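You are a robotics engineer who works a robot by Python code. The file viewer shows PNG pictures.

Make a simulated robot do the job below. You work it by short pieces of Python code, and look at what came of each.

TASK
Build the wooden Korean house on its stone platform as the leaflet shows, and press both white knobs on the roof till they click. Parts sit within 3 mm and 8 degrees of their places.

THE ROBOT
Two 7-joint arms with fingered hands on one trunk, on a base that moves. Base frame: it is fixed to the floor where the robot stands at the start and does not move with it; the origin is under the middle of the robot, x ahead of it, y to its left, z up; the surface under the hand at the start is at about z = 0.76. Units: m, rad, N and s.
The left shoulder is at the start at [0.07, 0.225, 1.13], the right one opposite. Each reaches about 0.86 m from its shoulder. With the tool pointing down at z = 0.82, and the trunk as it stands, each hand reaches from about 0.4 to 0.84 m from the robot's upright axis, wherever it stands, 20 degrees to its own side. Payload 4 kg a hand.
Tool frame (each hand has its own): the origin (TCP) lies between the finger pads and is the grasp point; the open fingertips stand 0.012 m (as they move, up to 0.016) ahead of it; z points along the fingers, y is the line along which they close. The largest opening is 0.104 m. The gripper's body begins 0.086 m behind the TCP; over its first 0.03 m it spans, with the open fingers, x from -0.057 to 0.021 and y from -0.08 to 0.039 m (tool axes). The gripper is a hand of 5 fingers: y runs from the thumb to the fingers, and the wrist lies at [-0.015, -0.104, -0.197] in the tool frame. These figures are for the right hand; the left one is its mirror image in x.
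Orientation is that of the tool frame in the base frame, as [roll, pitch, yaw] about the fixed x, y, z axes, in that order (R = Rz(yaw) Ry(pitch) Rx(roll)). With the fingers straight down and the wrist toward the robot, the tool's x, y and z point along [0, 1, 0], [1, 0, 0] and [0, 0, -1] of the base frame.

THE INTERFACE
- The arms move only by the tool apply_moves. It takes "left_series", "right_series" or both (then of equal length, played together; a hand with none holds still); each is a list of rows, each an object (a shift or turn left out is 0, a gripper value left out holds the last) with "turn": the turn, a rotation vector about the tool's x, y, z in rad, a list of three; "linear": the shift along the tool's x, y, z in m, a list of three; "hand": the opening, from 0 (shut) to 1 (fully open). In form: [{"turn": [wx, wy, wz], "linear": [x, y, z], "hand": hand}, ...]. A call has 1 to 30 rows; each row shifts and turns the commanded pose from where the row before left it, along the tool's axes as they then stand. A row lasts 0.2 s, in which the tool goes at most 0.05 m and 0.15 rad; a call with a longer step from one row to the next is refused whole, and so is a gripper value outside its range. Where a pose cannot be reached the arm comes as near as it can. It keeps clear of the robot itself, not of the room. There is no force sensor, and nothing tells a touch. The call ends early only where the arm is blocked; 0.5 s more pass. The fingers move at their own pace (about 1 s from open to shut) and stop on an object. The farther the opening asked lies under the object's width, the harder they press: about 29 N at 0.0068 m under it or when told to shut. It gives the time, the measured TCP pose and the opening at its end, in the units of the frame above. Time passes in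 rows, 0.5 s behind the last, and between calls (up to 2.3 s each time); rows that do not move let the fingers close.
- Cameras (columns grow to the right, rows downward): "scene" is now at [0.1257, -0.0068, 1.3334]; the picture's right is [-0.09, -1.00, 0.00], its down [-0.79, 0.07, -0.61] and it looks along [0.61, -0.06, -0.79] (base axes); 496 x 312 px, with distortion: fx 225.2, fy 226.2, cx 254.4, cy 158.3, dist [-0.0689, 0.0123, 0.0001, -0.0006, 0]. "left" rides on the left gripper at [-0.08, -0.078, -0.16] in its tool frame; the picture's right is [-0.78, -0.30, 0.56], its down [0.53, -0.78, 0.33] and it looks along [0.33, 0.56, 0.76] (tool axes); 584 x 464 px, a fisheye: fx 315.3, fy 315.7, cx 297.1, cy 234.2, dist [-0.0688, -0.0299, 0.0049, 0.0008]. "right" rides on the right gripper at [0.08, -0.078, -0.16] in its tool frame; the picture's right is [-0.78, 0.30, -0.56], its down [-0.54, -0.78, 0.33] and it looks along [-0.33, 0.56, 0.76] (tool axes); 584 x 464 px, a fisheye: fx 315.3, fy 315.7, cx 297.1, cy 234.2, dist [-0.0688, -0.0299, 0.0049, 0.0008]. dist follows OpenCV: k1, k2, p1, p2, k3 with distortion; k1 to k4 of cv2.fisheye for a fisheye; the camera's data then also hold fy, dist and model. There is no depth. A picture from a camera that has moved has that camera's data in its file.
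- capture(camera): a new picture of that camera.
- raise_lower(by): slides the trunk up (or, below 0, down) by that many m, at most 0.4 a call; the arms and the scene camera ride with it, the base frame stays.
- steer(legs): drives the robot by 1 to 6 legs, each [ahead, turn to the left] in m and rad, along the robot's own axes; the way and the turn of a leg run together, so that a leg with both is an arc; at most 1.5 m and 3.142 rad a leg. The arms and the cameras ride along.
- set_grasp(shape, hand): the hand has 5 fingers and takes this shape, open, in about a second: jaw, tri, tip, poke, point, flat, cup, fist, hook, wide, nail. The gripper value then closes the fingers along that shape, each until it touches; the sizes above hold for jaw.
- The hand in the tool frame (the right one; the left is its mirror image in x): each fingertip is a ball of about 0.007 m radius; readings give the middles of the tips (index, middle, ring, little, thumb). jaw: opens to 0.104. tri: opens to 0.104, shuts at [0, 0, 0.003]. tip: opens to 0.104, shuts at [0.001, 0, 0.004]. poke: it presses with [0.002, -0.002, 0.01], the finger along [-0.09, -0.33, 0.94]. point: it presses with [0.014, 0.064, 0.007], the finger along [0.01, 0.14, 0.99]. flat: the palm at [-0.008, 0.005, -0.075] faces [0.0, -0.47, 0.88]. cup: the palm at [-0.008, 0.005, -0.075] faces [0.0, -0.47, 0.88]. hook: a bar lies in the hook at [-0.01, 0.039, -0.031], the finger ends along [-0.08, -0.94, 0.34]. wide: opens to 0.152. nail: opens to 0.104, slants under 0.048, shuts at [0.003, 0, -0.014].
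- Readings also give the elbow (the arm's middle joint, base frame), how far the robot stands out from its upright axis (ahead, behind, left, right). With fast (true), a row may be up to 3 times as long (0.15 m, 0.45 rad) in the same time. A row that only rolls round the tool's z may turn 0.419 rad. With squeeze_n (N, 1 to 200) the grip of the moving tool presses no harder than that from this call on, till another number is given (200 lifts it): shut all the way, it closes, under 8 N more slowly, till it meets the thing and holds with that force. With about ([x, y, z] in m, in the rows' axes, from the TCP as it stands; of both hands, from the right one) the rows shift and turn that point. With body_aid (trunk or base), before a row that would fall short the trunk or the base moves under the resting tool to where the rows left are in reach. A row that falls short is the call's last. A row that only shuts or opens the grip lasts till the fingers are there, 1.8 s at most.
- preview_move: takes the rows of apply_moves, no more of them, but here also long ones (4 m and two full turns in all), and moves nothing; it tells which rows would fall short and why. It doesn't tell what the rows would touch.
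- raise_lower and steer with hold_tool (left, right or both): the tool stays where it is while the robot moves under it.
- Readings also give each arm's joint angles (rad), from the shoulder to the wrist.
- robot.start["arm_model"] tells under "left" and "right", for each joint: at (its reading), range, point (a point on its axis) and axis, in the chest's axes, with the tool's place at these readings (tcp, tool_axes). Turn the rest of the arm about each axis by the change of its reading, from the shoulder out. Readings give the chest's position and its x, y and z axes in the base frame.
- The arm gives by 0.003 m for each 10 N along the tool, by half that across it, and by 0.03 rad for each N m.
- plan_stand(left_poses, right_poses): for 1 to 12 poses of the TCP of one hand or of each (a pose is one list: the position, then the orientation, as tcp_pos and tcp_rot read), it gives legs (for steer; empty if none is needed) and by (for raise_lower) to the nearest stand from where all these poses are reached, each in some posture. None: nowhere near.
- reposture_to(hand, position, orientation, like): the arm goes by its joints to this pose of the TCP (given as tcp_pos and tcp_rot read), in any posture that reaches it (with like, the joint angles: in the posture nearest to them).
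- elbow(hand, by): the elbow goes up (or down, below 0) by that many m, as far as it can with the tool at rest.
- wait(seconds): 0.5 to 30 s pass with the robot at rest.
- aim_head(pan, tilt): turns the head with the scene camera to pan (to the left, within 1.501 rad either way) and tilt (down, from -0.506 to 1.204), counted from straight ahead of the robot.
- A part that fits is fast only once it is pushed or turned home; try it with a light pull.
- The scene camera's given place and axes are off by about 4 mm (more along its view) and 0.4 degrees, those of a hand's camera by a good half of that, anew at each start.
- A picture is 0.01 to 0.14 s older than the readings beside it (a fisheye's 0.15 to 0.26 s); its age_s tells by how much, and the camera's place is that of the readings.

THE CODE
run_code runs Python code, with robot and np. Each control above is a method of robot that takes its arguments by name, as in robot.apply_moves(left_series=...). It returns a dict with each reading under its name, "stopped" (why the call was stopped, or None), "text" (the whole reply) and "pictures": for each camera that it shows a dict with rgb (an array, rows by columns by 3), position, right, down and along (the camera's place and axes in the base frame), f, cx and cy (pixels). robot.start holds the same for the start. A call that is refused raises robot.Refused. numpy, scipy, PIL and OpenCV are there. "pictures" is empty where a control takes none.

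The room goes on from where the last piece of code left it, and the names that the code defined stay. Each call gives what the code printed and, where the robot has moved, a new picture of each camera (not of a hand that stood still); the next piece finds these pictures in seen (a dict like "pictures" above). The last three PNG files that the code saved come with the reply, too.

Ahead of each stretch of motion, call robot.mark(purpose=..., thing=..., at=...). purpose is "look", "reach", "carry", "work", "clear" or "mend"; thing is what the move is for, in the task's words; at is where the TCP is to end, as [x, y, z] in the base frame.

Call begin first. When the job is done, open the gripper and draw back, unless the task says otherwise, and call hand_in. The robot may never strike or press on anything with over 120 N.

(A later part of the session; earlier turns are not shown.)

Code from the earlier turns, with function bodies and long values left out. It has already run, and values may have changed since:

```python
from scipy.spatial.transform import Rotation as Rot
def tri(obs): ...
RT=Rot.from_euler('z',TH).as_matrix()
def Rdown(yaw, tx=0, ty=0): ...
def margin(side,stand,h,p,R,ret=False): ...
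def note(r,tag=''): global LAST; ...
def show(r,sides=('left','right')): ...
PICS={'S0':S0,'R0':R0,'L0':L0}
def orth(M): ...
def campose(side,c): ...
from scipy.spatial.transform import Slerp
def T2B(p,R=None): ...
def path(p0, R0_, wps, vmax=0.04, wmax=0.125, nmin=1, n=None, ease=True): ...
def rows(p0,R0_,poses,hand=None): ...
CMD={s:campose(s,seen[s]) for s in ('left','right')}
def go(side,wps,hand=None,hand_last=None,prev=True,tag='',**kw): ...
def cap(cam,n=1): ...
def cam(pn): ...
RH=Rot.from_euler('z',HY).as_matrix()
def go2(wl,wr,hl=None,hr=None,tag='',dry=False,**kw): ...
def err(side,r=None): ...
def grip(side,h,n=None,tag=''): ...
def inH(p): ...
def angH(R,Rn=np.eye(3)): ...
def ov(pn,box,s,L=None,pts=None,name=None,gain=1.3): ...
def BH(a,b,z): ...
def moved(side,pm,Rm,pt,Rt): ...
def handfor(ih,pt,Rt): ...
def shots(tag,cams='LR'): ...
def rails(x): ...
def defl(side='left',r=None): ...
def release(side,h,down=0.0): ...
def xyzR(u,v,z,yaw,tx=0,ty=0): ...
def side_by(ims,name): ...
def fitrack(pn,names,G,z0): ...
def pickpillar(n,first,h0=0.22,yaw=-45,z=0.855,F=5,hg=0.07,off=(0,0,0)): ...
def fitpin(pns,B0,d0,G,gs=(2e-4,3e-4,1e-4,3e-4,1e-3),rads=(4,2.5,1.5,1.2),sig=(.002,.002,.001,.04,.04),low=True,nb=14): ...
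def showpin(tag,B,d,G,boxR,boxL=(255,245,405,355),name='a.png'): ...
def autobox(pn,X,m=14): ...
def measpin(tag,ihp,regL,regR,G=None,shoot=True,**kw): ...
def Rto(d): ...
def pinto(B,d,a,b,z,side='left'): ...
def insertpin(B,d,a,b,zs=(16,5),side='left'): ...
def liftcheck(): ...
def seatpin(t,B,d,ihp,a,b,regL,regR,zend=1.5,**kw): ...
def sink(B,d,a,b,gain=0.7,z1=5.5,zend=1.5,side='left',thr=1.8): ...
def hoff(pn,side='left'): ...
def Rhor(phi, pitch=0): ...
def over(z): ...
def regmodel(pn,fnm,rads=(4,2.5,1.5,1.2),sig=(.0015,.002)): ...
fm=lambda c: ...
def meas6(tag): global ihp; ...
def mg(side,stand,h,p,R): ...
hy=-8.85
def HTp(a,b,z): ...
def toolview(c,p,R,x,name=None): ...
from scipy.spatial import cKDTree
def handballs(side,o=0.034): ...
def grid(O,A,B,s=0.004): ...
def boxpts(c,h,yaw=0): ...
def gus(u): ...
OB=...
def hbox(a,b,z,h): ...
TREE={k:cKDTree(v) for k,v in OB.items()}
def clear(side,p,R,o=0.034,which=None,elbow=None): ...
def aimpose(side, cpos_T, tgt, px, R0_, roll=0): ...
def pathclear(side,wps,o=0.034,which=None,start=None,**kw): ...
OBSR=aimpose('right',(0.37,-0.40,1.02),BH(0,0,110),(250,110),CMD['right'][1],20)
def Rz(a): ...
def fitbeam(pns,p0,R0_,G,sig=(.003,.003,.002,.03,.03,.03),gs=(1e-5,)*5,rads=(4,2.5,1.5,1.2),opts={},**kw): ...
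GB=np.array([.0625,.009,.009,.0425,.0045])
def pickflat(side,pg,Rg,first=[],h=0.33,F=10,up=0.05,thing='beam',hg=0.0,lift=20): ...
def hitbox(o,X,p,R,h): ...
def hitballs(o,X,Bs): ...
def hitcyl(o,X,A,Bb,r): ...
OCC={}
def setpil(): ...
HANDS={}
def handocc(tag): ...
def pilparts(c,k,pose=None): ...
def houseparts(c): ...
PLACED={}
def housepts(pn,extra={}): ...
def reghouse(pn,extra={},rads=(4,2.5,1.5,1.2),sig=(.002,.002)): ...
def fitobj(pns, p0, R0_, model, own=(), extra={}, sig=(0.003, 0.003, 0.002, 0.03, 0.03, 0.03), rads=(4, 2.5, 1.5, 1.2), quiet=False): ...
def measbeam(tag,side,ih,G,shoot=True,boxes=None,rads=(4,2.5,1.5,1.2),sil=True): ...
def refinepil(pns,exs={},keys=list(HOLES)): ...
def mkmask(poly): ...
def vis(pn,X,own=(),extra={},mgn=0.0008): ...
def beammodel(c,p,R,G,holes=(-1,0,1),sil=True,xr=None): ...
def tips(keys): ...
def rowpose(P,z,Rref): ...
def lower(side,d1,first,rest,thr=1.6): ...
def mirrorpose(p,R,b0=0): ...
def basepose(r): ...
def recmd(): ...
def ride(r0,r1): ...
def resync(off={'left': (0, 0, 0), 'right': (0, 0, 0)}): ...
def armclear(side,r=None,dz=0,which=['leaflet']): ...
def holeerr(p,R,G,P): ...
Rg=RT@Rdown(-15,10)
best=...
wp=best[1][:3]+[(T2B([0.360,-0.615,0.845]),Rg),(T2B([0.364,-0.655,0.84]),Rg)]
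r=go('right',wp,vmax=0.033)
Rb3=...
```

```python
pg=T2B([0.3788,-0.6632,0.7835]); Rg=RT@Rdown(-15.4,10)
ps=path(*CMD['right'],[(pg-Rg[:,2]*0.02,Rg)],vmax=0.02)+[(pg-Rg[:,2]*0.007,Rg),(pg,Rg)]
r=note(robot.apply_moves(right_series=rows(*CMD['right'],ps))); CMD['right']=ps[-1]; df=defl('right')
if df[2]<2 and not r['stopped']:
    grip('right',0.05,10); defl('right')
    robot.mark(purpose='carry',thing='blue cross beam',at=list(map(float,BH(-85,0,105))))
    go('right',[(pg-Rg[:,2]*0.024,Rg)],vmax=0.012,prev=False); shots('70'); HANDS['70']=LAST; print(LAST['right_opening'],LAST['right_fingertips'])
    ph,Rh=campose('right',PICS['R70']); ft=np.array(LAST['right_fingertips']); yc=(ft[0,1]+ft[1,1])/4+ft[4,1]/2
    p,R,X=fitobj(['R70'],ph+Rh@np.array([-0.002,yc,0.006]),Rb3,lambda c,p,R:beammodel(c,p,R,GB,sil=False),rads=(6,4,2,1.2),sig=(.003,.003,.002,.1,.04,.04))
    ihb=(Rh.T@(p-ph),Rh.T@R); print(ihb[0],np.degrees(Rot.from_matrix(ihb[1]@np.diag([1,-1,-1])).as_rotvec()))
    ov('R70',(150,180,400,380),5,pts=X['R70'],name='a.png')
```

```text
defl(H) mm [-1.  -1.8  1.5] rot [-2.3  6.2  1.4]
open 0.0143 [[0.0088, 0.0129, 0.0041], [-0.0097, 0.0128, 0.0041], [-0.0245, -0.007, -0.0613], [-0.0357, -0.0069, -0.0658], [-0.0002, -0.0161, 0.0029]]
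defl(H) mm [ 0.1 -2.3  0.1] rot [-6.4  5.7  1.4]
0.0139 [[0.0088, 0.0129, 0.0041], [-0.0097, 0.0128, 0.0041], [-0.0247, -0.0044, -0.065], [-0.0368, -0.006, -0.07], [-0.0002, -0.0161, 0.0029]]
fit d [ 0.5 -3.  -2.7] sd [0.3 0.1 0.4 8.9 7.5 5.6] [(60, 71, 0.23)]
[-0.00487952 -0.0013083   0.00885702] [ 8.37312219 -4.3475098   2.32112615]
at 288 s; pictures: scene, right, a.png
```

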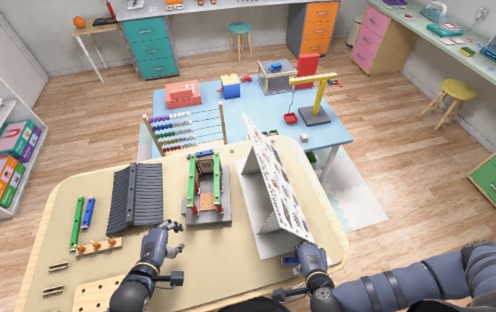

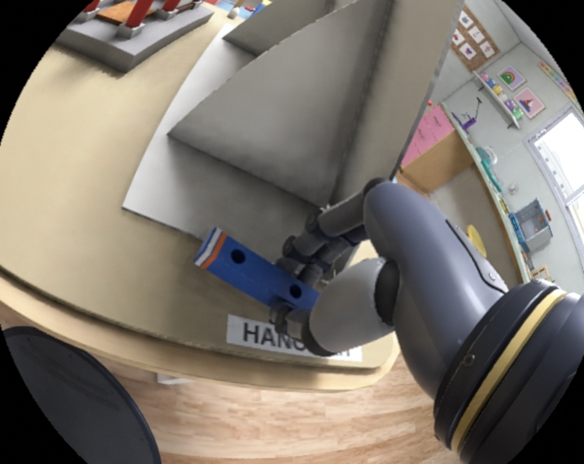

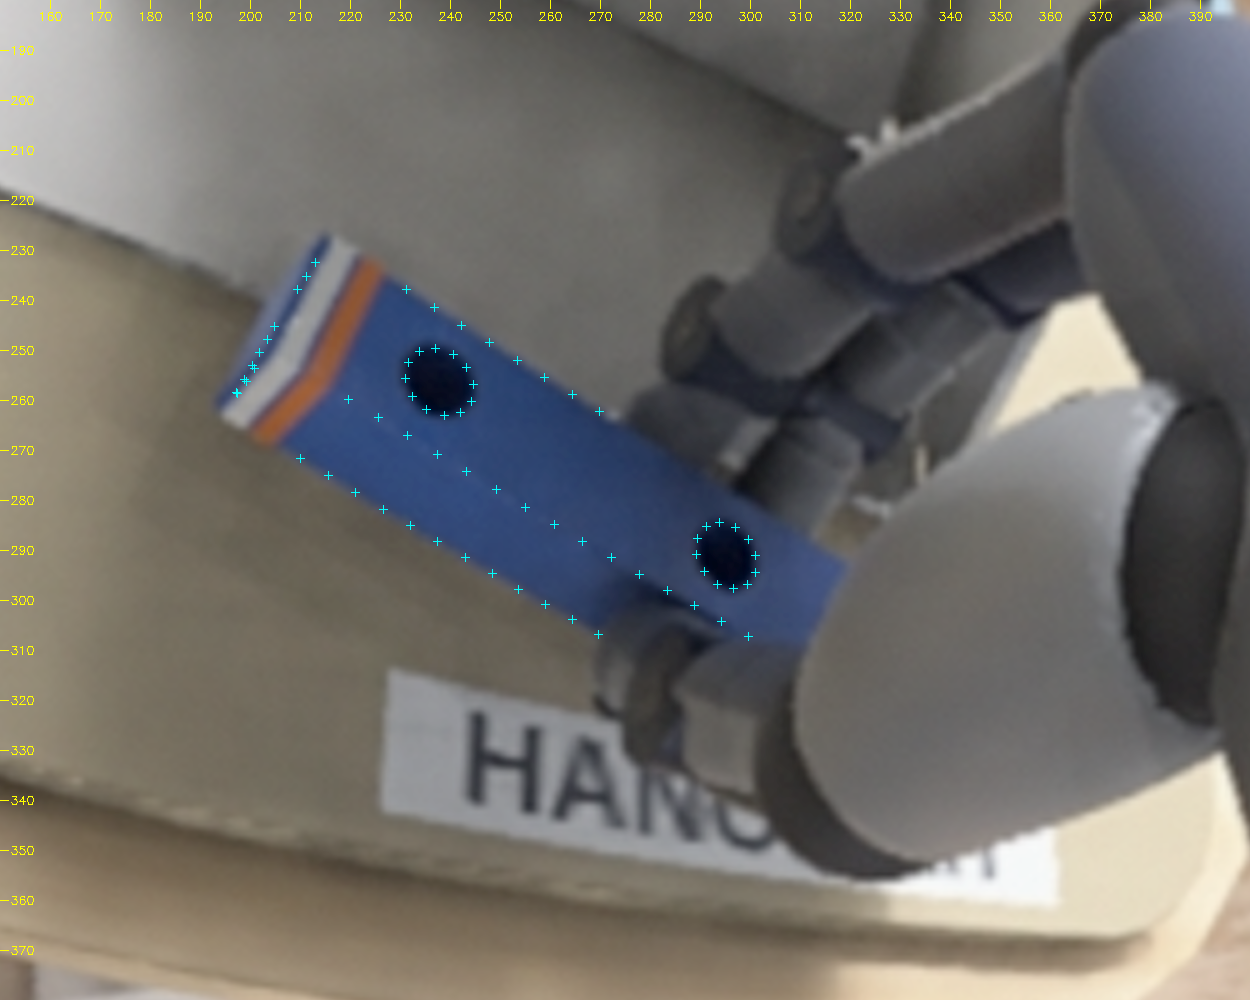

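```python
ihb=(np.array([-0.003,-0.0012,0.0072]),Rh.T@Rb3@Rot.from_rotvec(np.radians([1,1,-1.5])).as_matrix()); print(np.degrees(Rot.from_matrix(ihb[1]@np.diag([1,-1,-1])).as_rotvec()))
TN=tips(['nr','nl']); pt,Rt=rowpose(TN,124,Rb3); tp,tR=handfor(ihb,pt,Rt)
wp=[(T2B([0.364,-0.635,0.835]),Rg),xyzR(0.392,-0.545,0.865,-10,7),xyzR(0.44,-0.495,0.915,-8,6),xyzR(0.525,-0.45,0.97,-8,7),(tp+[0,0,0.024]+RH@np.array([-0.008,0,0]),tR),(tp,tR)]
print(pathclear('right',wp,0.016,['leaflet','house']))
r=go('right',wp,vmax=0.033)
if r:
    show(r,('right',)); print(armclear('right'))
    p,R,ihb=measbeam('71','right',ihb,GB,sil=False,rads=(5,3,1.5,1.2)); e=holeerr(p,R,GB,TN)
```

```text
[10.66372499 -0.92645472  1.63194994]
{'leaflet': (20, (-9, 32, -66), 0.0), 'house': (30, (8, 15, 4), 0.98)}
right [0.7136, -0.1713, 0.9378] T [ 0.6077 -0.4114  0.9378] [2.958, -0.013, 1.797] 0.0134 q [0.77, 0.01, -1.457, 1.59, -0.054, -1.539, 1.442] elb [ 0.378 -0.705  1.103]
t 291.5 [0.2655, -0.3851, 0.189] [0.2683, -0.3825, 1.3346]
{'leaflet': (26, 'arm')}
defl(H) mm [-0.3 -1.2 -2.4] rot [-0.5  2.7 -3.2]
L71 reg [ 0.3   0.55  1.76 -3.16  5.59 -2.77] sd [0.24 0.25 0.29 0.81 0.92 0.7 ] [(225, 242, 0.28)]
R71 reg [ 2.07  2.64 -0.57 -2.31  2.68 -1.38] sd [0.26 0.29 0.3  0.95 1.07 0.63] [(213, 240, 0.32)]
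fit d [-1.3  0.4  1.1] sd [0.1 0.1 0.1 4.7 1.6 2.6] [(102, 106, 0.22), (66, 70, 0.2)]
centre [-8.44e+01 -1.00e-01  1.23e+02] hole bottoms [[-81.5, -42.4, 113.5], [-86.3, 42.5, 114.5]] roll -3.2 hoff [ 1.6 -0.1 -2.1]
to go [[-3.4, -0.6, -6.5], [1.9, -0.1, -7.5]]
at 292 s; pictures: scene, right, a.png
```

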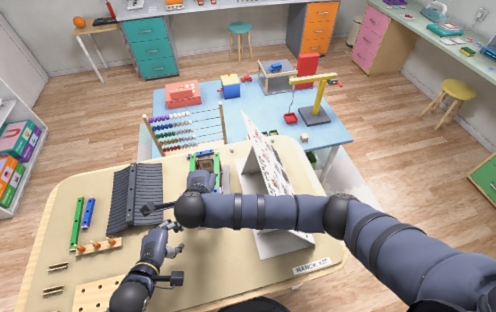

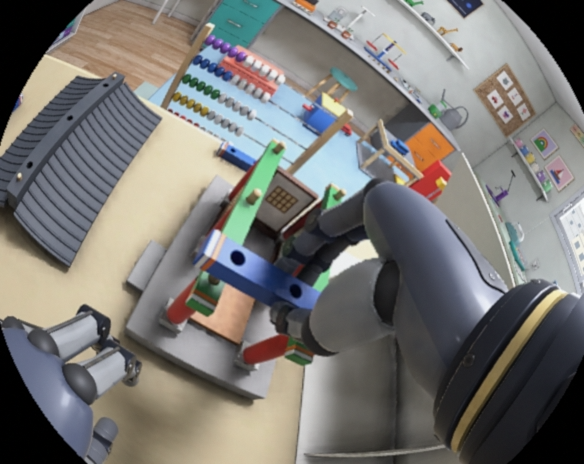

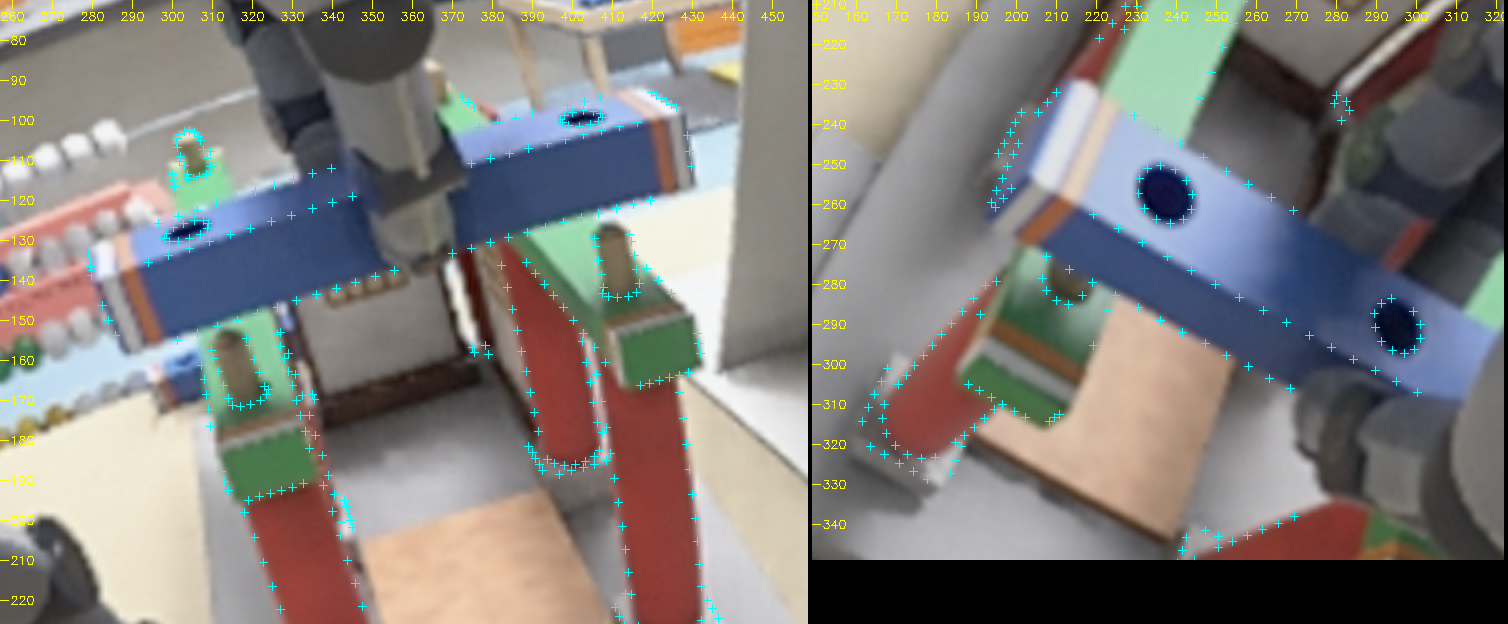

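```python
r=note(robot.elbow(hand='right',by=0.05)); print(armclear('right'))
pt,Rt=rowpose(TN,120,R)
r=go('right',[moved('right',p,R,pt,Rt)],vmax=0.003,wmax=0.03,prev=False); print(armclear('right'))
p,R,ihb=measbeam('72','right',ihb,GB,sil=False,rads=(3,2,1.2,1.2)); e=holeerr(p,R,GB,TN)
```

```text
{'leaflet': (56, 'arm')}
{'leaflet': (57, 'arm')}
defl(H) mm [-0.  -2.7 -2.2] rot [-6.  -3.3  2.6]
L72 reg [ 0.27  0.5   1.65 -3.07  5.45 -3.19] sd [0.23 0.25 0.3  0.85 0.9  0.62] [(230, 247, 0.25)]
R72 reg [ 0.6   0.9  -0.06 -1.52  2.8  -1.75] sd [0.26 0.27 0.29 0.92 1.07 0.59] [(227, 249, 0.3)]
fit d [ 0.2 -0.1 -0.3] sd [0.1 0.  0.1 4.3 1.6 2.6] [(103, 108, 0.24), (67, 70, 0.17)]
centre [-84.4  -1.2 120.1] hole bottoms [[-84.4, -43.8, 111.4], [-84.2, 41.2, 110.8]] roll -0.8 hoff [ 1.4 -1.1 -1.8]
to go [[-0.4, 0.9, -4.4], [-0.3, 1.2, -3.8]]
at 295 s; pictures: scene, right, a.png
```

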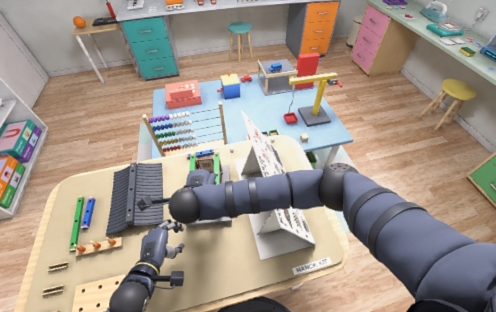

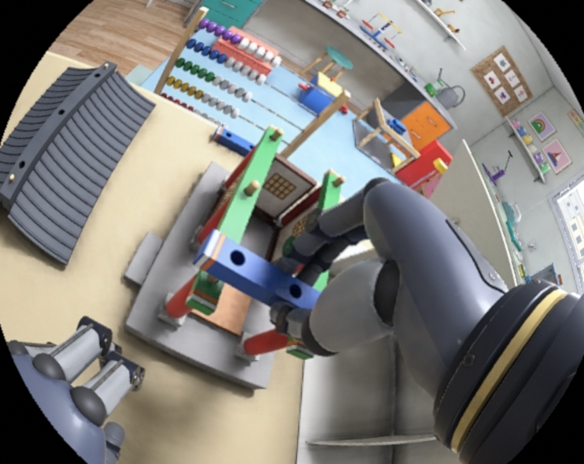

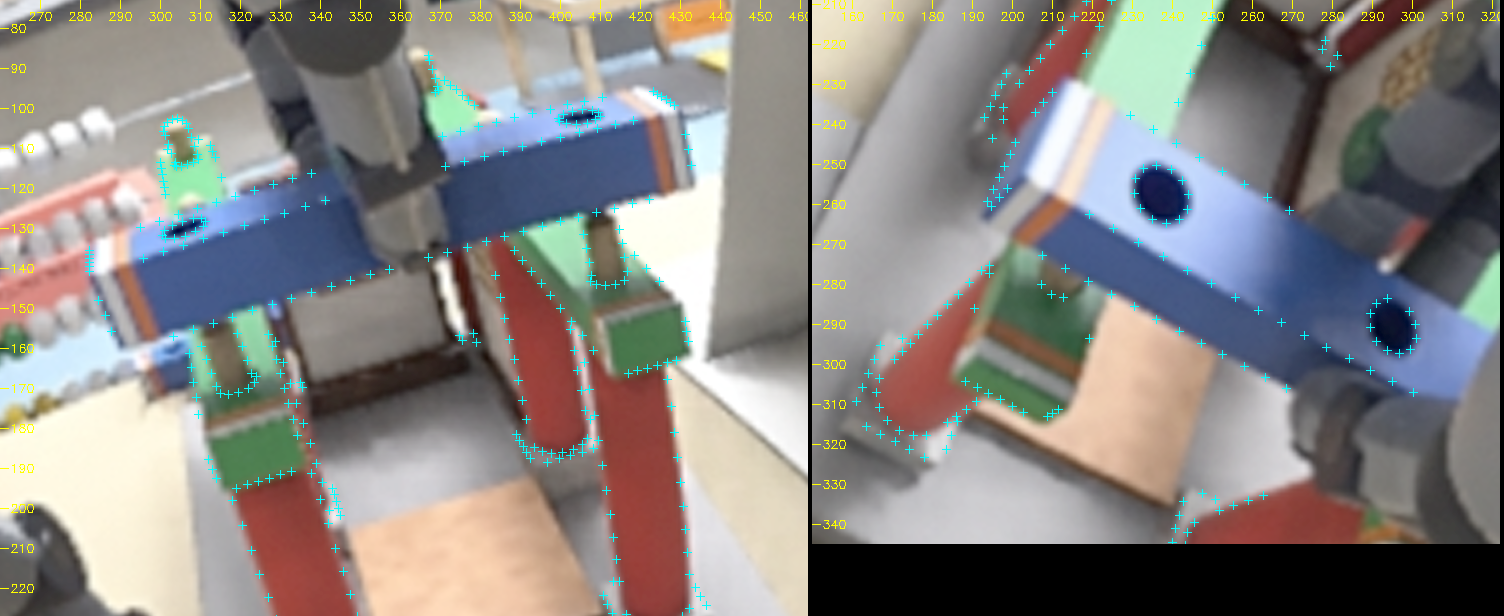

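```python
z0=defl('right')[2]
ok=lower('right',e[:,:2].mean(0)*0.75,10,9.2,thr=z0+1.6); print(ok)
p,R,ihb2=measbeam('73','right',ihb,GB,sil=False,rads=(4,2,1.2,1.2))
```

```text
defl(H) mm [-0.  -2.7 -2.2] rot [-6.  -3.3  2.6]
defl(H) mm [ 1.2 -2.  -3.2] rot [-6.  -3.3  2.6]
defl(H) mm [ 0.8 -2.6 -2.9] rot [-3.9 -2.3  2.6]
True
defl(H) mm [ 0.8 -2.8 -2.9] rot [-3.9 -2.3  2.6]
L73 reg [ 0.79  0.6   1.39 -3.08  5.53 -2.75] sd [0.22 0.31 0.33 0.91 0.97 0.72] [(235, 248, 0.23)]
R73 reg [ 1.12  1.28 -0.3  -5.25  1.75 -2.4 ] sd [0.26 0.26 0.29 0.91 1.12 0.62] [(222, 236, 0.32)]
fit d [-0.2 -0.   0.4] sd [0.1 0.1 0.1 4.6 2.  3. ] [(97, 106, 0.21), (68, 70, 0.22)]
centre [-84.1  -0.3 101.1] hole bottoms [[-84.4, -42.8, 92.2], [-83.8, 42.2, 92.0]] roll -0.1 hoff [ 2.2 -0.9 -2. ]
at 297 s; pictures: scene, right, a.png
```

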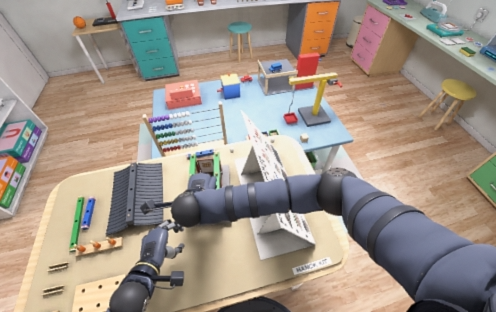

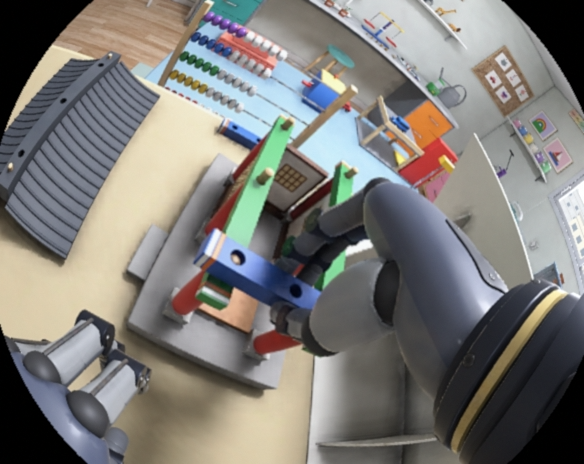

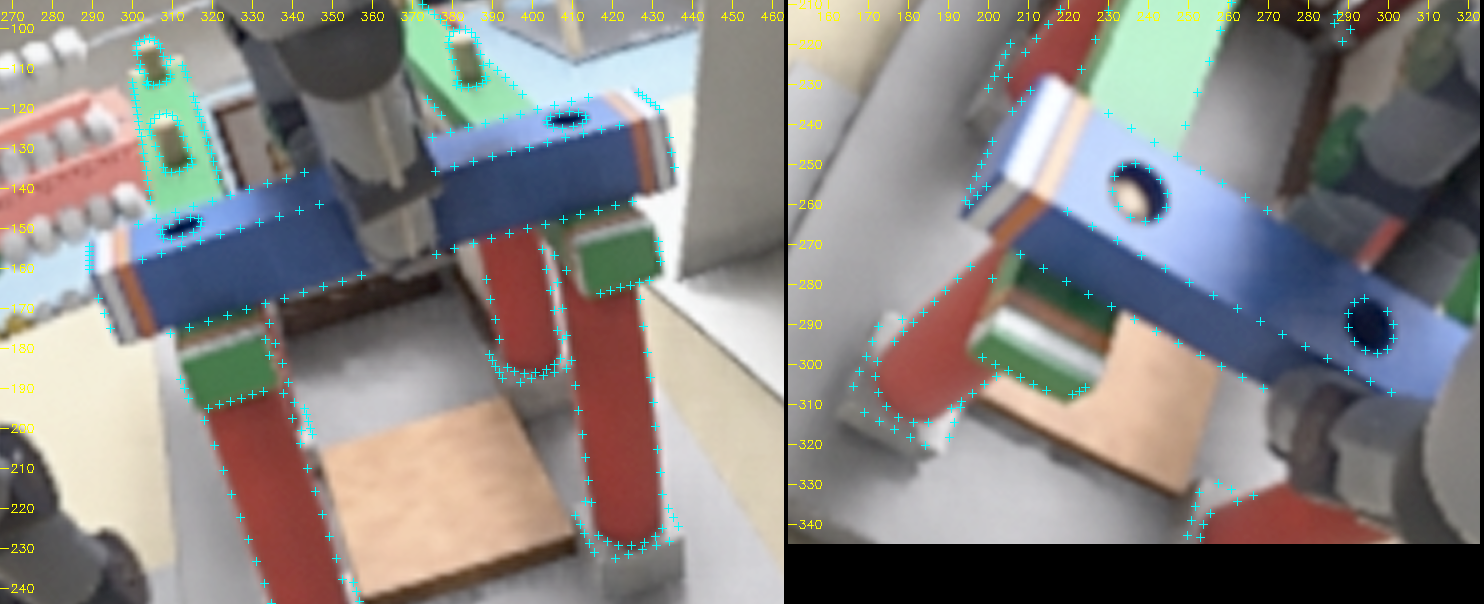

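```python
PLACED['bn']=(BH(-84.4,-0.3,101),RH@Rz(89.7),GB); OCC['bn']=('box',)+PLACED['bn'][:2]+(GB[:3],)
OB['blues']=np.vstack([hbox(a,0,101,(9,63,9)) for a in (-85,)]); TREE['blues']=cKDTree(OB['blues'])
def pairclear(wl,wr,sl=None,sr=None,**kw):
    sl=sl or CMD['left']; sr=sr or CMD['right']; n=max(len(path(*sl,wl,**kw)),len(path(*sr,wr,**kw))); out=[]
    hl,hr=handballs('left'),handballs('right')
    for (p,R),(q,Q) in zip(path(*sl,wl,n=n,**kw),path(*sr,wr,n=n,**kw)):
        A=p+hl[:,:3]@R.T;B=q+hr[:,:3]@Q.T; out.append(int((np.linalg.norm(A[:,None]-B[None],axis=2)-hl[:,3:]-hr[:,3]).min()*1e3))
    return out
p,R=CMD['right']; pu=(p-R[:,2]*0.035,R)
wr=[(T2B([0.545,-0.445,0.955]),Slerp([0,1],Rot.from_matrix([R,OBSR[1]]))(0.3).as_matrix()),OBSR]
wl=[(T2B([0.53,-0.22,0.93]),Slerp([0,1],Rot.from_matrix([CMD['left'][1],RT@Rdown(20)]))(0.4).as_matrix()),xyzR(0.62,-0.17,1.02,20),xyzR(0.72,-0.15,1.08,20,-5)]
print(pairclear(wl,wr,sr=pu),pathclear('right',wr,0.034,['leaflet','house','greens','blues'],start=pu),pathclear('left',wl,0.034))
for R in (Rdown(0,-10),Rdown(0,-5),Rdown(0,0),Rdown(0,-10,8),Rdown(0,-10,-8)):
    m=margin('left',(0.116,-0.452,-30),1.235,[0.895,-0.419,0.783],R,True); print(round(m[0],2),np.round(m[1],2),np.round(m[2],2),clear('left',[0.895,-0.419,0.783],R,elbow=m[2]))
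```

```text
[91, 79, 47, 35, 56, 107, 171, 235, 298, 359, 382] {'house': (32, (-9, 24, 4), 0.16), 'greens': (47, (-9, 24, 4), 0.11), 'blues': (27, (-9, 24, 4), 0.0), 'leaflet': (43, (-46, 31, -82), 0.95)} {}
0.51 [ 0.76  0.11  0.49  0.86 -0.3  -1.12  0.1 ] [ 0.52 -0.37  1.01] {'house': (37, (15, -74, -156)), 'greens': (32, (15, -62, -138)), 'blues': (37, 'arm')}
0.62 [ 0.63  0.25  0.14  0.97 -0.05 -1.1   0.31] [ 0.51 -0.32  0.99] {'house': (23, (15, -80, -165)), 'greens': (19, (15, -62, -138)), 'blues': (21, 'arm')}
0.7 [ 0.56  0.33 -0.03  1.05  0.02 -1.04  0.45] [ 0.5  -0.29  0.98] {'house': (8, (15, -80, -165)), 'greens': (6, (15, -62, -138)), 'blues': (15, 'arm')}
0.45 [ 0.8   0.07  0.48  0.8  -0.5  -1.11  0.15] [ 0.52 -0.39  1.02] {'house': (42, (15, -74, -156)), 'greens': (35, (15, -62, -138)), 'blues': (43, 'arm')}
0.53 [ 0.73  0.15  0.5   0.88 -0.11 -1.12  0.05] [ 0.52 -0.36  1.  ] {'house': (34, 'arm'), 'greens': (29, (15, -62, -138)), 'blues': (31, 'arm')}
at 297 s; pictures: none, as the robot has not moved
```

```python
robot.mark(purpose='clear',thing='blue cross beam',at=list(map(float,OBSR[0])))
release('right',0.3); go('right',[pu],vmax=0.02,prev=False)
r=go2(wl,wr)
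if r:
    print(armclear('right'))
    robot.mark(purpose='reach',thing='blue cross beam',at=list(map(float,T2B([0.895,-0.419,0.783]))))
    r0=r; r=note(robot.steer(legs=[[0,float(np.radians(-20))]],hold_tool='right'))
    r=note(robot.raise_lower(by=-0.085,hold_tool='right')); show(r)
    def ride2(r0,r1,s):
        A0,A1=[orth(np.array(k['chest axes']).T) for k in (r0,r1)]; D=Rz(np.degrees(r1['robot x, y, heading'][2]-r0['robot x, y, heading'][2]))
        return np.array(r1['chest position'])+D@(CMD[s][0]-np.array(r0['chest position'])),D@CMD[s][1]
    CMD['left']=ride2(r0,r,'left'); err('left'); err('right'); print(armclear('right'))
    st=tuple(np.r_[(RT.T@np.r_[r['chest position'][:2],0])[:2],np.degrees(r['robot x, y, heading'][2])-20.6]); print(st)
```

```text
{'leaflet': (41, (-46, 31, -82))}
left [0.8663, -0.068, 0.9934] T [ 0.787  -0.3685  0.9934] [-3.047, 0.002, 1.932] 0.0322 q [0.48, 0.618, -0.037, 1.829, 0.368, -1.789, 0.578] elb [ 0.504 -0.193  1.024]
right [0.62, -0.2618, 0.8787] T [ 0.4882 -0.4632  0.8787] [2.766, -0.329, 1.726] 0.0309 q [0.857, 0.042, -1.913, 1.951, -0.272, -1.539, 1.953] elb [ 0.285 -0.797  1.029]
t 308.1 [0.2665, -0.3804, -0.145] [0.2678, -0.3824, 1.2524]
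left read-cmd mm [ 1.7 -4.1 -3.4] fk-cmd [ 1.  -3.6 -2.4] rot mrad [ -2.1   7.3 -13.4] open 0.0322
right read-cmd mm [ 0.  -0.2  0.1] fk-cmd [-1.3 -0.3 -0.1] rot mrad [-4.1 -2.   6.5] open 0.0309
{'leaflet': (43, (-46, 31, -82))}
(np.float64(0.11613249732093905), np.float64(-0.45217235990936255), np.float64(-28.907888029396936))
at 308 s; pictures: scene, right, left
```

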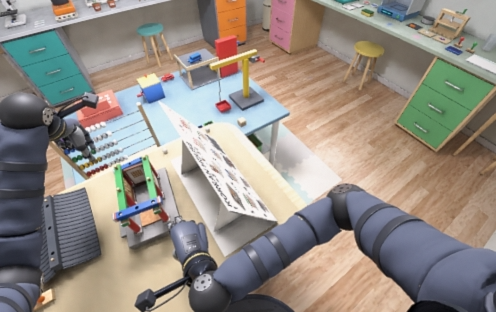

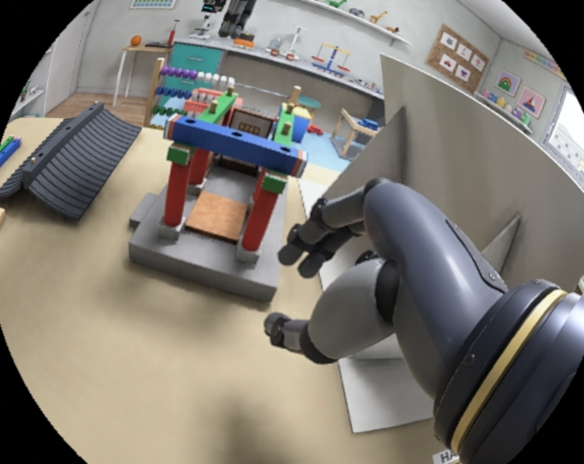

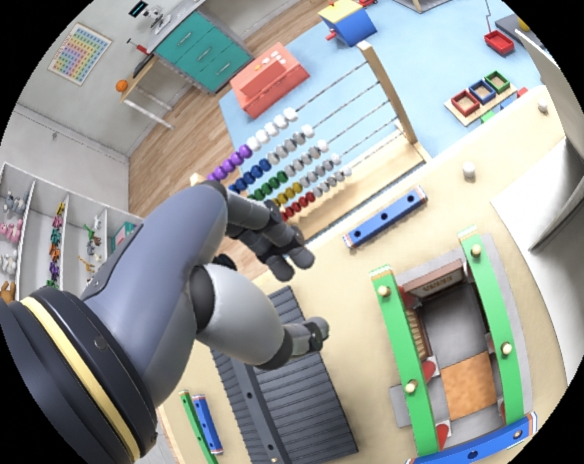

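```python
CMD['left']=(CMD['left'][0]+RT@np.array([1.2,-5,-1.8])*1e-3,Rot.from_rotvec(RT@np.array([-1,4,-9])*1e-3).as_matrix()@CMD['left'][1])
for k,s in (('L','left'),('R','right'),('S','scene')): PICS[k+'74']=cap(s,3)
HANDS['74']=LAST
for pn in ('L74','R74'): reghouse(pn,sig=(.003,.003))
pb2,Rb2,X=fitobj(['L74'],T2B([0.8944,-0.4184,0.7768]),RT@Rz(-90.3),lambda c,p,R:beammodel(c,p,R,GB,sil=False),sig=(.004,.004,.0003,.002,.002,.03),rads=(5,3,2,1.2)); print(RT.T@pb2,angH(Rb2)[2]+hy)
print('abacus post top',[ (np.round(RT.T@x[0],3),x[1]) for x in [tri([(cam('L74'),(364,44)),(cam('R74'),(298,87))]),tri([(cam('L74'),(194,177)),(cam('R74'),(162,60))])]])
side_by([ov('L74',(335,90,560,260),5,pts=X['L74'])],'a.png')
```

```text
L74 reg [ 2.48  0.9   0.14 -2.96  5.66 -1.9 ] sd [0.33 0.27 0.14 0.94 1.14 0.45] [(315, 359, 0.2)]
R74 reg [-0.1   0.22 -1.1  -3.22  1.09 -3.23] sd [0.2  0.24 0.21 0.73 0.68 0.61] [(375, 398, 0.29)]
fit d [ 0.2 -0.1 -0.6] sd [0.1 0.1 0.3 1.9 2.  2.1] [(132, 132, 0.18)]
[ 0.89453526 -0.41851876  0.77617483] -90.35
abacus post top [(array([ 1.087, -0.547,  0.878]), [array([-0.1,  0.1]), array([0.1, 0. ])]), (array([ 1.096, -0.208,  0.872]), [array([ 1. , -0.4]), array([-0.5, -0.4])])]
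at 308 s; pictures: a.png
```

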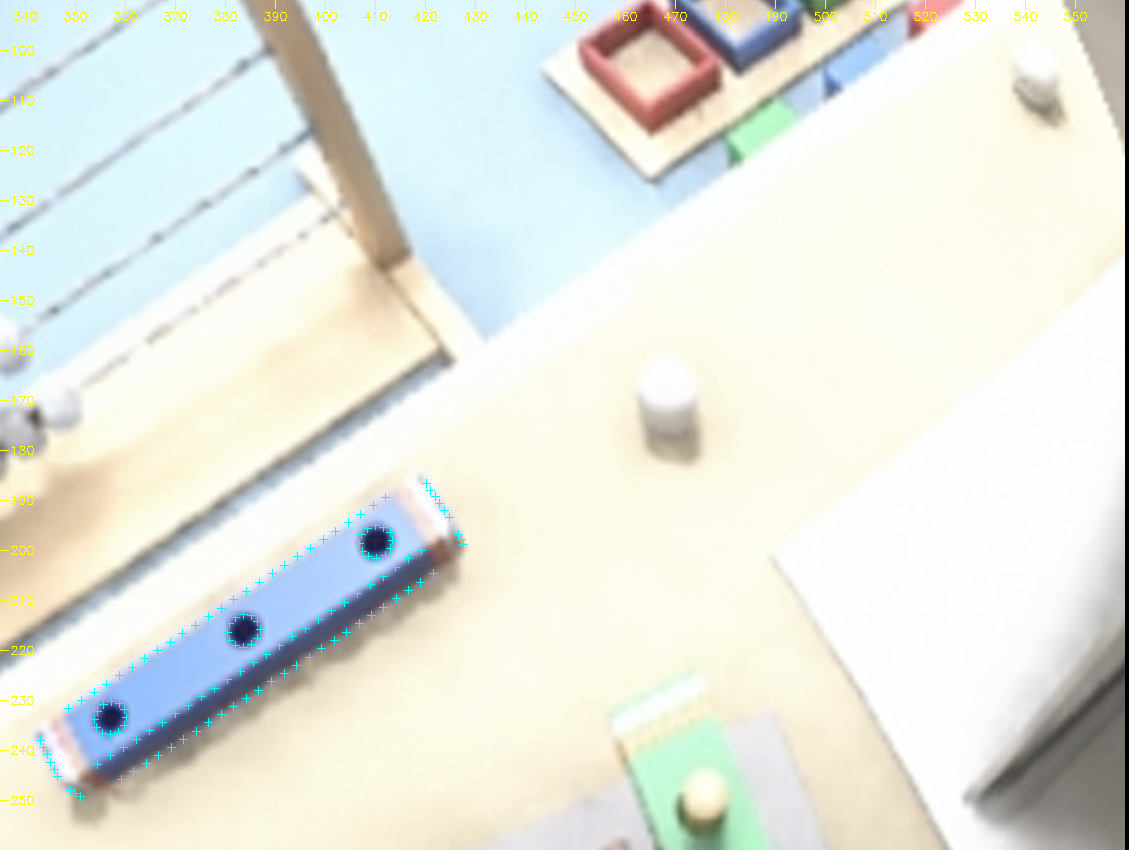

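```python
Rg=RT@Rdown(-0.35,-10); pg=T2B([0.8945,-0.4190,0.784])
wp=[(T2B([0.865,-0.405,0.95]),RT@Rdown(0,-8)),(pg-Rg[:,2]*0.10,Rg),(pg-Rg[:,2]*0.055,Rg)]
W=['house','greens','blues','leaflet']
print(pathclear('left',wp,0.034,W))
r=go('left',wp,hand=0.33,vmax=0.035)
if r: show(r,('left',)); print(armclear('left',which=W),armclear('left',dz=-0.055,which=W)); defl()
```

```text
{'house': (54, (0, -24, 3), 0.25), 'greens': (57, (0, -24, 3), 0.38)}
left [0.9921, -0.0738, 0.8361] T [ 0.9027 -0.4181  0.8361] [-2.961, 0.002, 1.925] 0.0348 q [0.77, 0.412, -0.22, 0.89, 0.26, -1.208, 0.433] elb [ 0.548 -0.287  1.048]
t 310.2 [0.2665, -0.3804, -0.145] [0.2677, -0.3825, 1.2524]
{} {'house': (36, 'arm'), 'greens': (38, (15, -68, -147)), 'blues': (31, 'arm')}
defl(H) mm [-1.9 -0.4 -1.5] rot [-2.9  5.7  0.8]
at 310 s; pictures: scene, left
```

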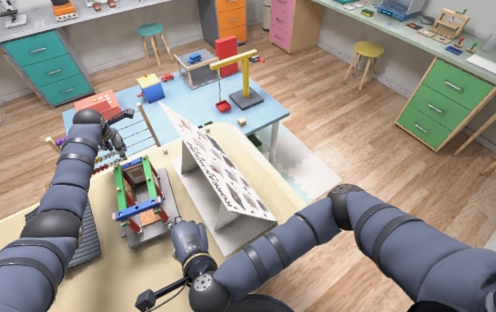

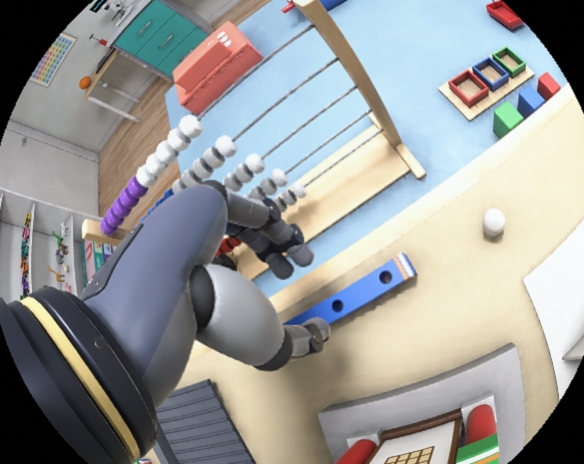

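```python
PICS['L75']=cap('left',3); PICS['R75']=cap('right'); HANDS['75']=LAST
p,R,X=fitobj(['L75'],pb2,Rb2,lambda c,p,R:beammodel(c,p,R,GB,sil=False),sig=(.004,.004,.0003,.002,.002,.03),rads=(5,3,2,1.2))
ph,Rh=campose('left',PICS['L75']); rel=Rh.T@(p-ph); print(RT.T@p,rel)
pc,Rc=CMD['left']; pg=pc+Rc@np.array([rel[0],rel[1]-0.001,0])+Rc[:,2]*(pc[2]-0.7845)/-Rc[2,2]; print(RT.T@pg)
ps=path(*CMD['left'],[(pg-Rg[:,2]*0.02,Rg)],vmax=0.02)+[(pg-Rg[:,2]*0.007,Rg),(pg,Rg)]
r=note(robot.apply_moves(left_series=rows(*CMD['left'],ps))); CMD['left']=ps[-1]; df=defl(); print(armclear('left',which=W))
if df[2]<2 and not r['stopped']:
    grip('left',0.05,10); defl()
    robot.mark(purpose='carry',thing='blue cross beam',at=list(map(float,BH(85,0,105))))
    go('left',[(pg-Rg[:,2]*0.024,Rg)],vmax=0.012,prev=False); shots('76'); HANDS['76']=LAST; print(LAST['left_opening'],LAST['left_fingertips'])
    ph,Rh=campose('left',PICS['L76']); ft=np.array(LAST['left_fingertips']); yc=(ft[0,1]+ft[1,1])/4+ft[4,1]/2
    p,R,X=fitobj(['L76'],ph+Rh@np.array([0,yc,0.007]),Rb2,lambda c,p,R:beammodel(c,p,R,GB,sil=False),rads=(6,4,2,1.2),sig=(.003,.003,.001,.05,.01,.04))
    ihb=(Rh.T@(p-ph),Rh.T@R); print(ihb[0],np.degrees(Rot.from_matrix(ihb[1]@np.diag([-1,1,-1])).as_rotvec()))
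    ov('L76',(220,180,470,380),5,pts=X['L76'],name='a.png')
```

```text
fit d [-1.  -0.3 -0.2] sd [0.1 0.1 0.3 2.  2.  1.8] [(77, 90, 0.16)]
[ 0.89352789 -0.41864237  0.77595455] [0.00209152 0.00234493 0.06008938]
[ 0.89592541 -0.41691715  0.78426646]
defl(H) mm [-0.5 -1.9  0.9] rot [-4.4  2.4 -1.2]
{'house': (38, (15, -74, -156)), 'greens': (33, (15, -62, -138)), 'blues': (59, 'arm')}
open 0.0173 [[-0.0087, 0.0144, 0.0027], [0.0082, 0.0146, 0.0029], [0.0254, -0.0071, -0.0615], [0.0361, -0.0069, -0.067], [-0.001, -0.0143, 0.0021]]
defl(H) mm [-1.2 -1.2 -0.7] rot [-3.4  2.6 -1.2]
0.0171 [[-0.0082, 0.0149, 0.0046], [0.0078, 0.0148, 0.0036], [0.0255, -0.0049, -0.0646], [0.0358, -0.0052, -0.07], [-0.001, -0.0143, 0.0021]]
fit d [1.6 0.9 0.8] sd [0.1 0.1 0.4 8.2 6.3 3.6] [(59, 69, 0.21)]
[0.0006318  0.00179982 0.00589861] [-5.03848448  0.40071296 -1.9050729 ]
at 314 s; pictures: scene, left, a.png
```

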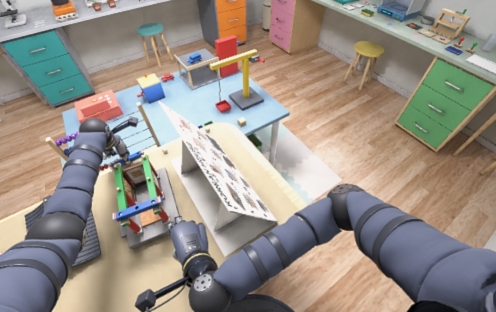

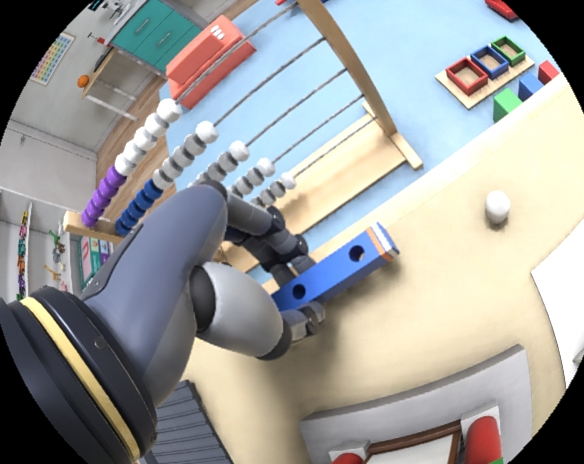

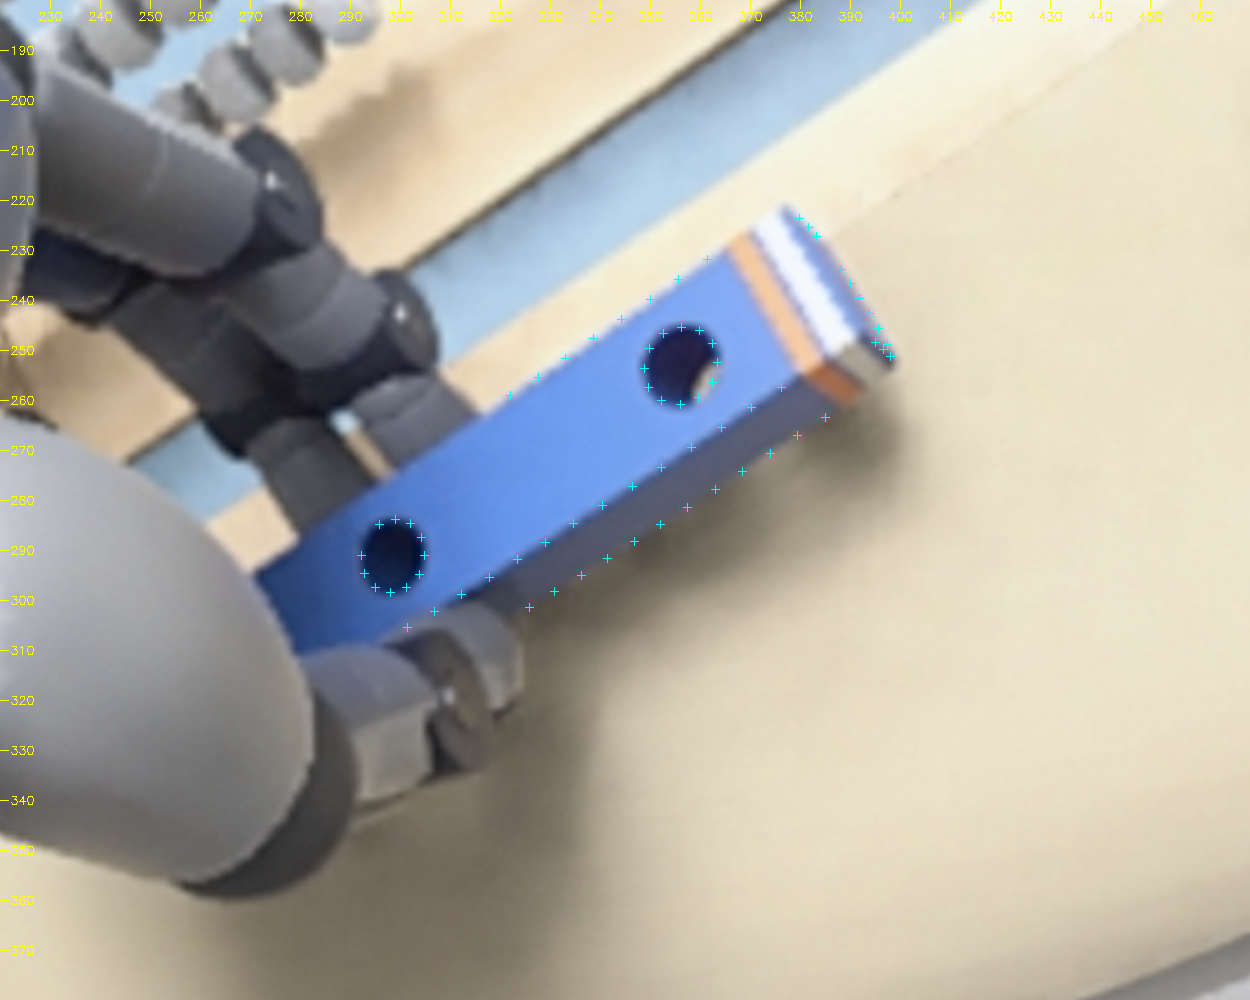

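```python
TFa=tips(['fr','fl']); pt,Rt=rowpose(TFa,124,R); tp,tR=handfor(ihb,pt,Rt)
wp=[(T2B([0.895,-0.42,0.88]),Rg),(T2B([0.86,-0.426,0.955]),RT@Rdown(-4,-8)),(tp+[0,0,0.024]+RH@np.array([0.012,0,0]),tR),(tp,tR)]
print(pathclear('left',wp,0.017,W))
r=go('left',wp,vmax=0.033)
if r:
    show(r,('left',))
    p,R,ihb=measbeam('77','left',ihb,GB,sil=False,rads=(4,2.5,1.5,1.2)); e=holeerr(p,R,GB,TFa)
```

```text
{'house': (28, (-8, 16, 4), 0.96), 'greens': (33, (-8, 16, 4), 0.96)}
left [0.8799, -0.1399, 0.9371] T [ 0.7744 -0.4405  0.9371] [-3.05, 0.01, 1.737] 0.0171 q [0.452, 0.52, -0.168, 1.773, 0.34, -1.62, 0.517] elb [ 0.493 -0.216  1.   ]
t 316.6 [0.2665, -0.3804, -0.145] [0.2691, -0.3818, 1.252]
defl(H) mm [ 0.6 -0.  -0.7] rot [-1.4  4.8 -3.8]
L77 reg [ 1.08 -0.23  0.73 -1.33  6.38  0.68] sd [0.24 0.18 0.16 0.73 0.89 0.52] [(201, 325, 0.19)]
R77 reg [-0.56 -0.45 -0.8  -2.2  -0.94 -1.12] sd [0.21 0.23 0.22 0.75 0.76 0.59] [(364, 397, 0.32)]
fit d [-0.2 -0.3  1.2] sd [0.1 0.1 0.1 4.9 2.2 2.9] [(67, 68, 0.27), (103, 110, 0.33)]
centre [ 86.2  -1.6 123.2] hole bottoms [[86.2, 40.9, 114.0], [86.0, -44.1, 114.4]] roll -0.3 hoff [ 0.9 -1.  -2. ]
to go [[-0.6, 1.4, -7.4], [-0.6, 1.3, -7.0]]
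at 317 s; pictures: scene, left, a.png
```

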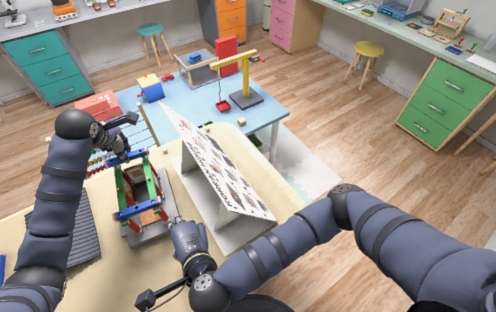

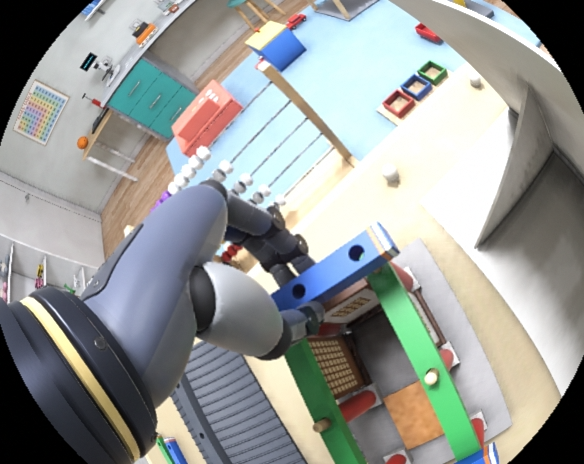

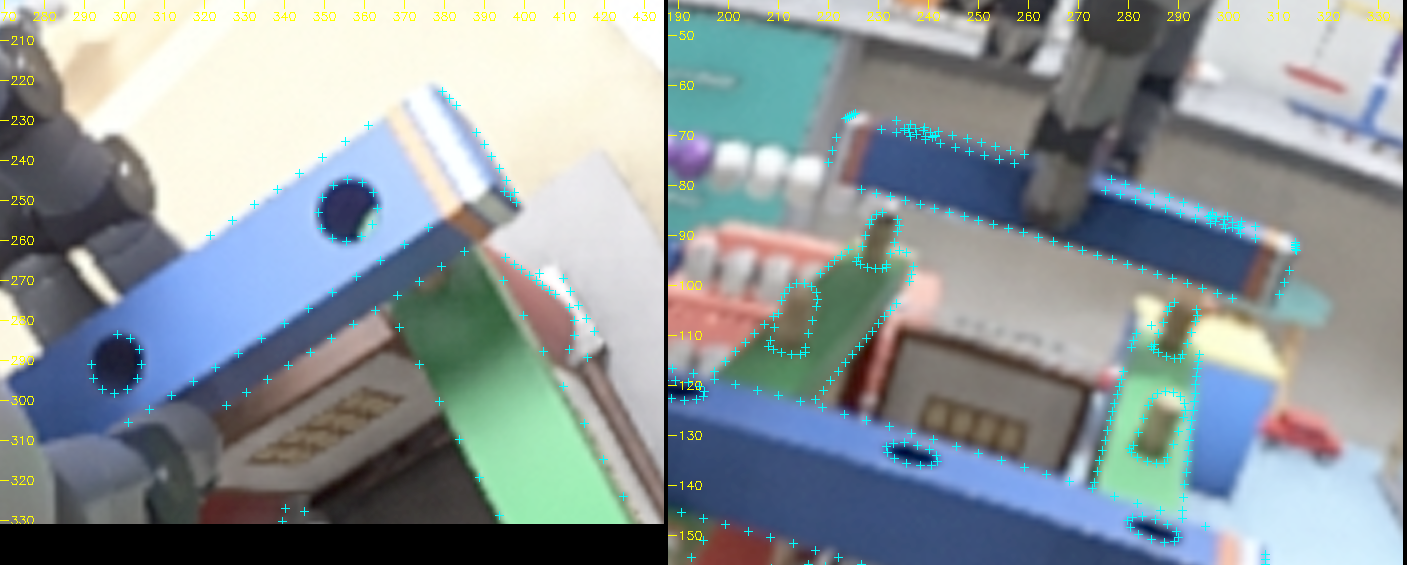

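```python
def setbeam(tag,side,p,R,ih,G,P,zbot,tol=1.1,zh=110.8,full=True):
    pt,Rt=rowpose(P,zh+G[2]*1e3,R); ang=Rot.from_matrix(Rt@R.T).magnitude()
    q=p+(pt-p)*np.array([0.85,0.85,1]); go(side,[moved(side,p,R,q,Rt if ang>0.012 else R)],vmax=0.003,wmax=0.03,prev=False)
    p,R,ih=measbeam(tag,side,ih,G,sil=False,rads=(2.5,1.5,1.2,1.2)); e=holeerr(p,R,G,P); m=e[:,:2].mean(0)
    if np.abs(m).max()<tol and np.abs(e[:,:2]-m).max()<0.7:
        z0=defl(side)[2]; zb=inH(p)[2]-G[2]*1e3; first=zb-(zh-9.5)
        ok=lower(side,m*0.7,first,(zb-first-zbot+0.2) if full else 0,thr=z0+1.7); print('ok',ok)
        p,R,_=measbeam(tag+'b',side,ih,G,sil=False,rads=(4,2,1.2,1.2))
    return p,R,ih
p,R,ihb=setbeam('78','left',p,R,ihb,GB,TFa,92)
```

```text
defl(H) mm [ 1.2  1.3 -0.6] rot [-1.4  4.8 -1.8]
L78 reg [ 2.62 -0.14  0.43 -0.09  5.22  1.19] sd [0.23 0.17 0.16 0.71 0.87 0.54] [(197, 321, 0.19)]
R78 reg [-0.5  -0.47 -0.69 -1.99 -0.48 -1.13] sd [0.21 0.23 0.22 0.74 0.76 0.59] [(354, 392, 0.29)]
fit d [-0.2  0.1 -0.3] sd [0.1 0.1 0.1 4.9 2.1 2.6] [(67, 68, 0.22), (103, 110, 0.28)]
centre [ 85.7   0.6 119.9] hole bottoms [[87.4, 42.8, 109.9], [84.1, -42.1, 111.9]] roll 0.3 hoff [ 1.2 -0.  -1.5]
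to go [[1.3, -0.6, -4.9], [-1.8, -0.7, -2.9]]
at 318 s; pictures: scene, left, a.png
```

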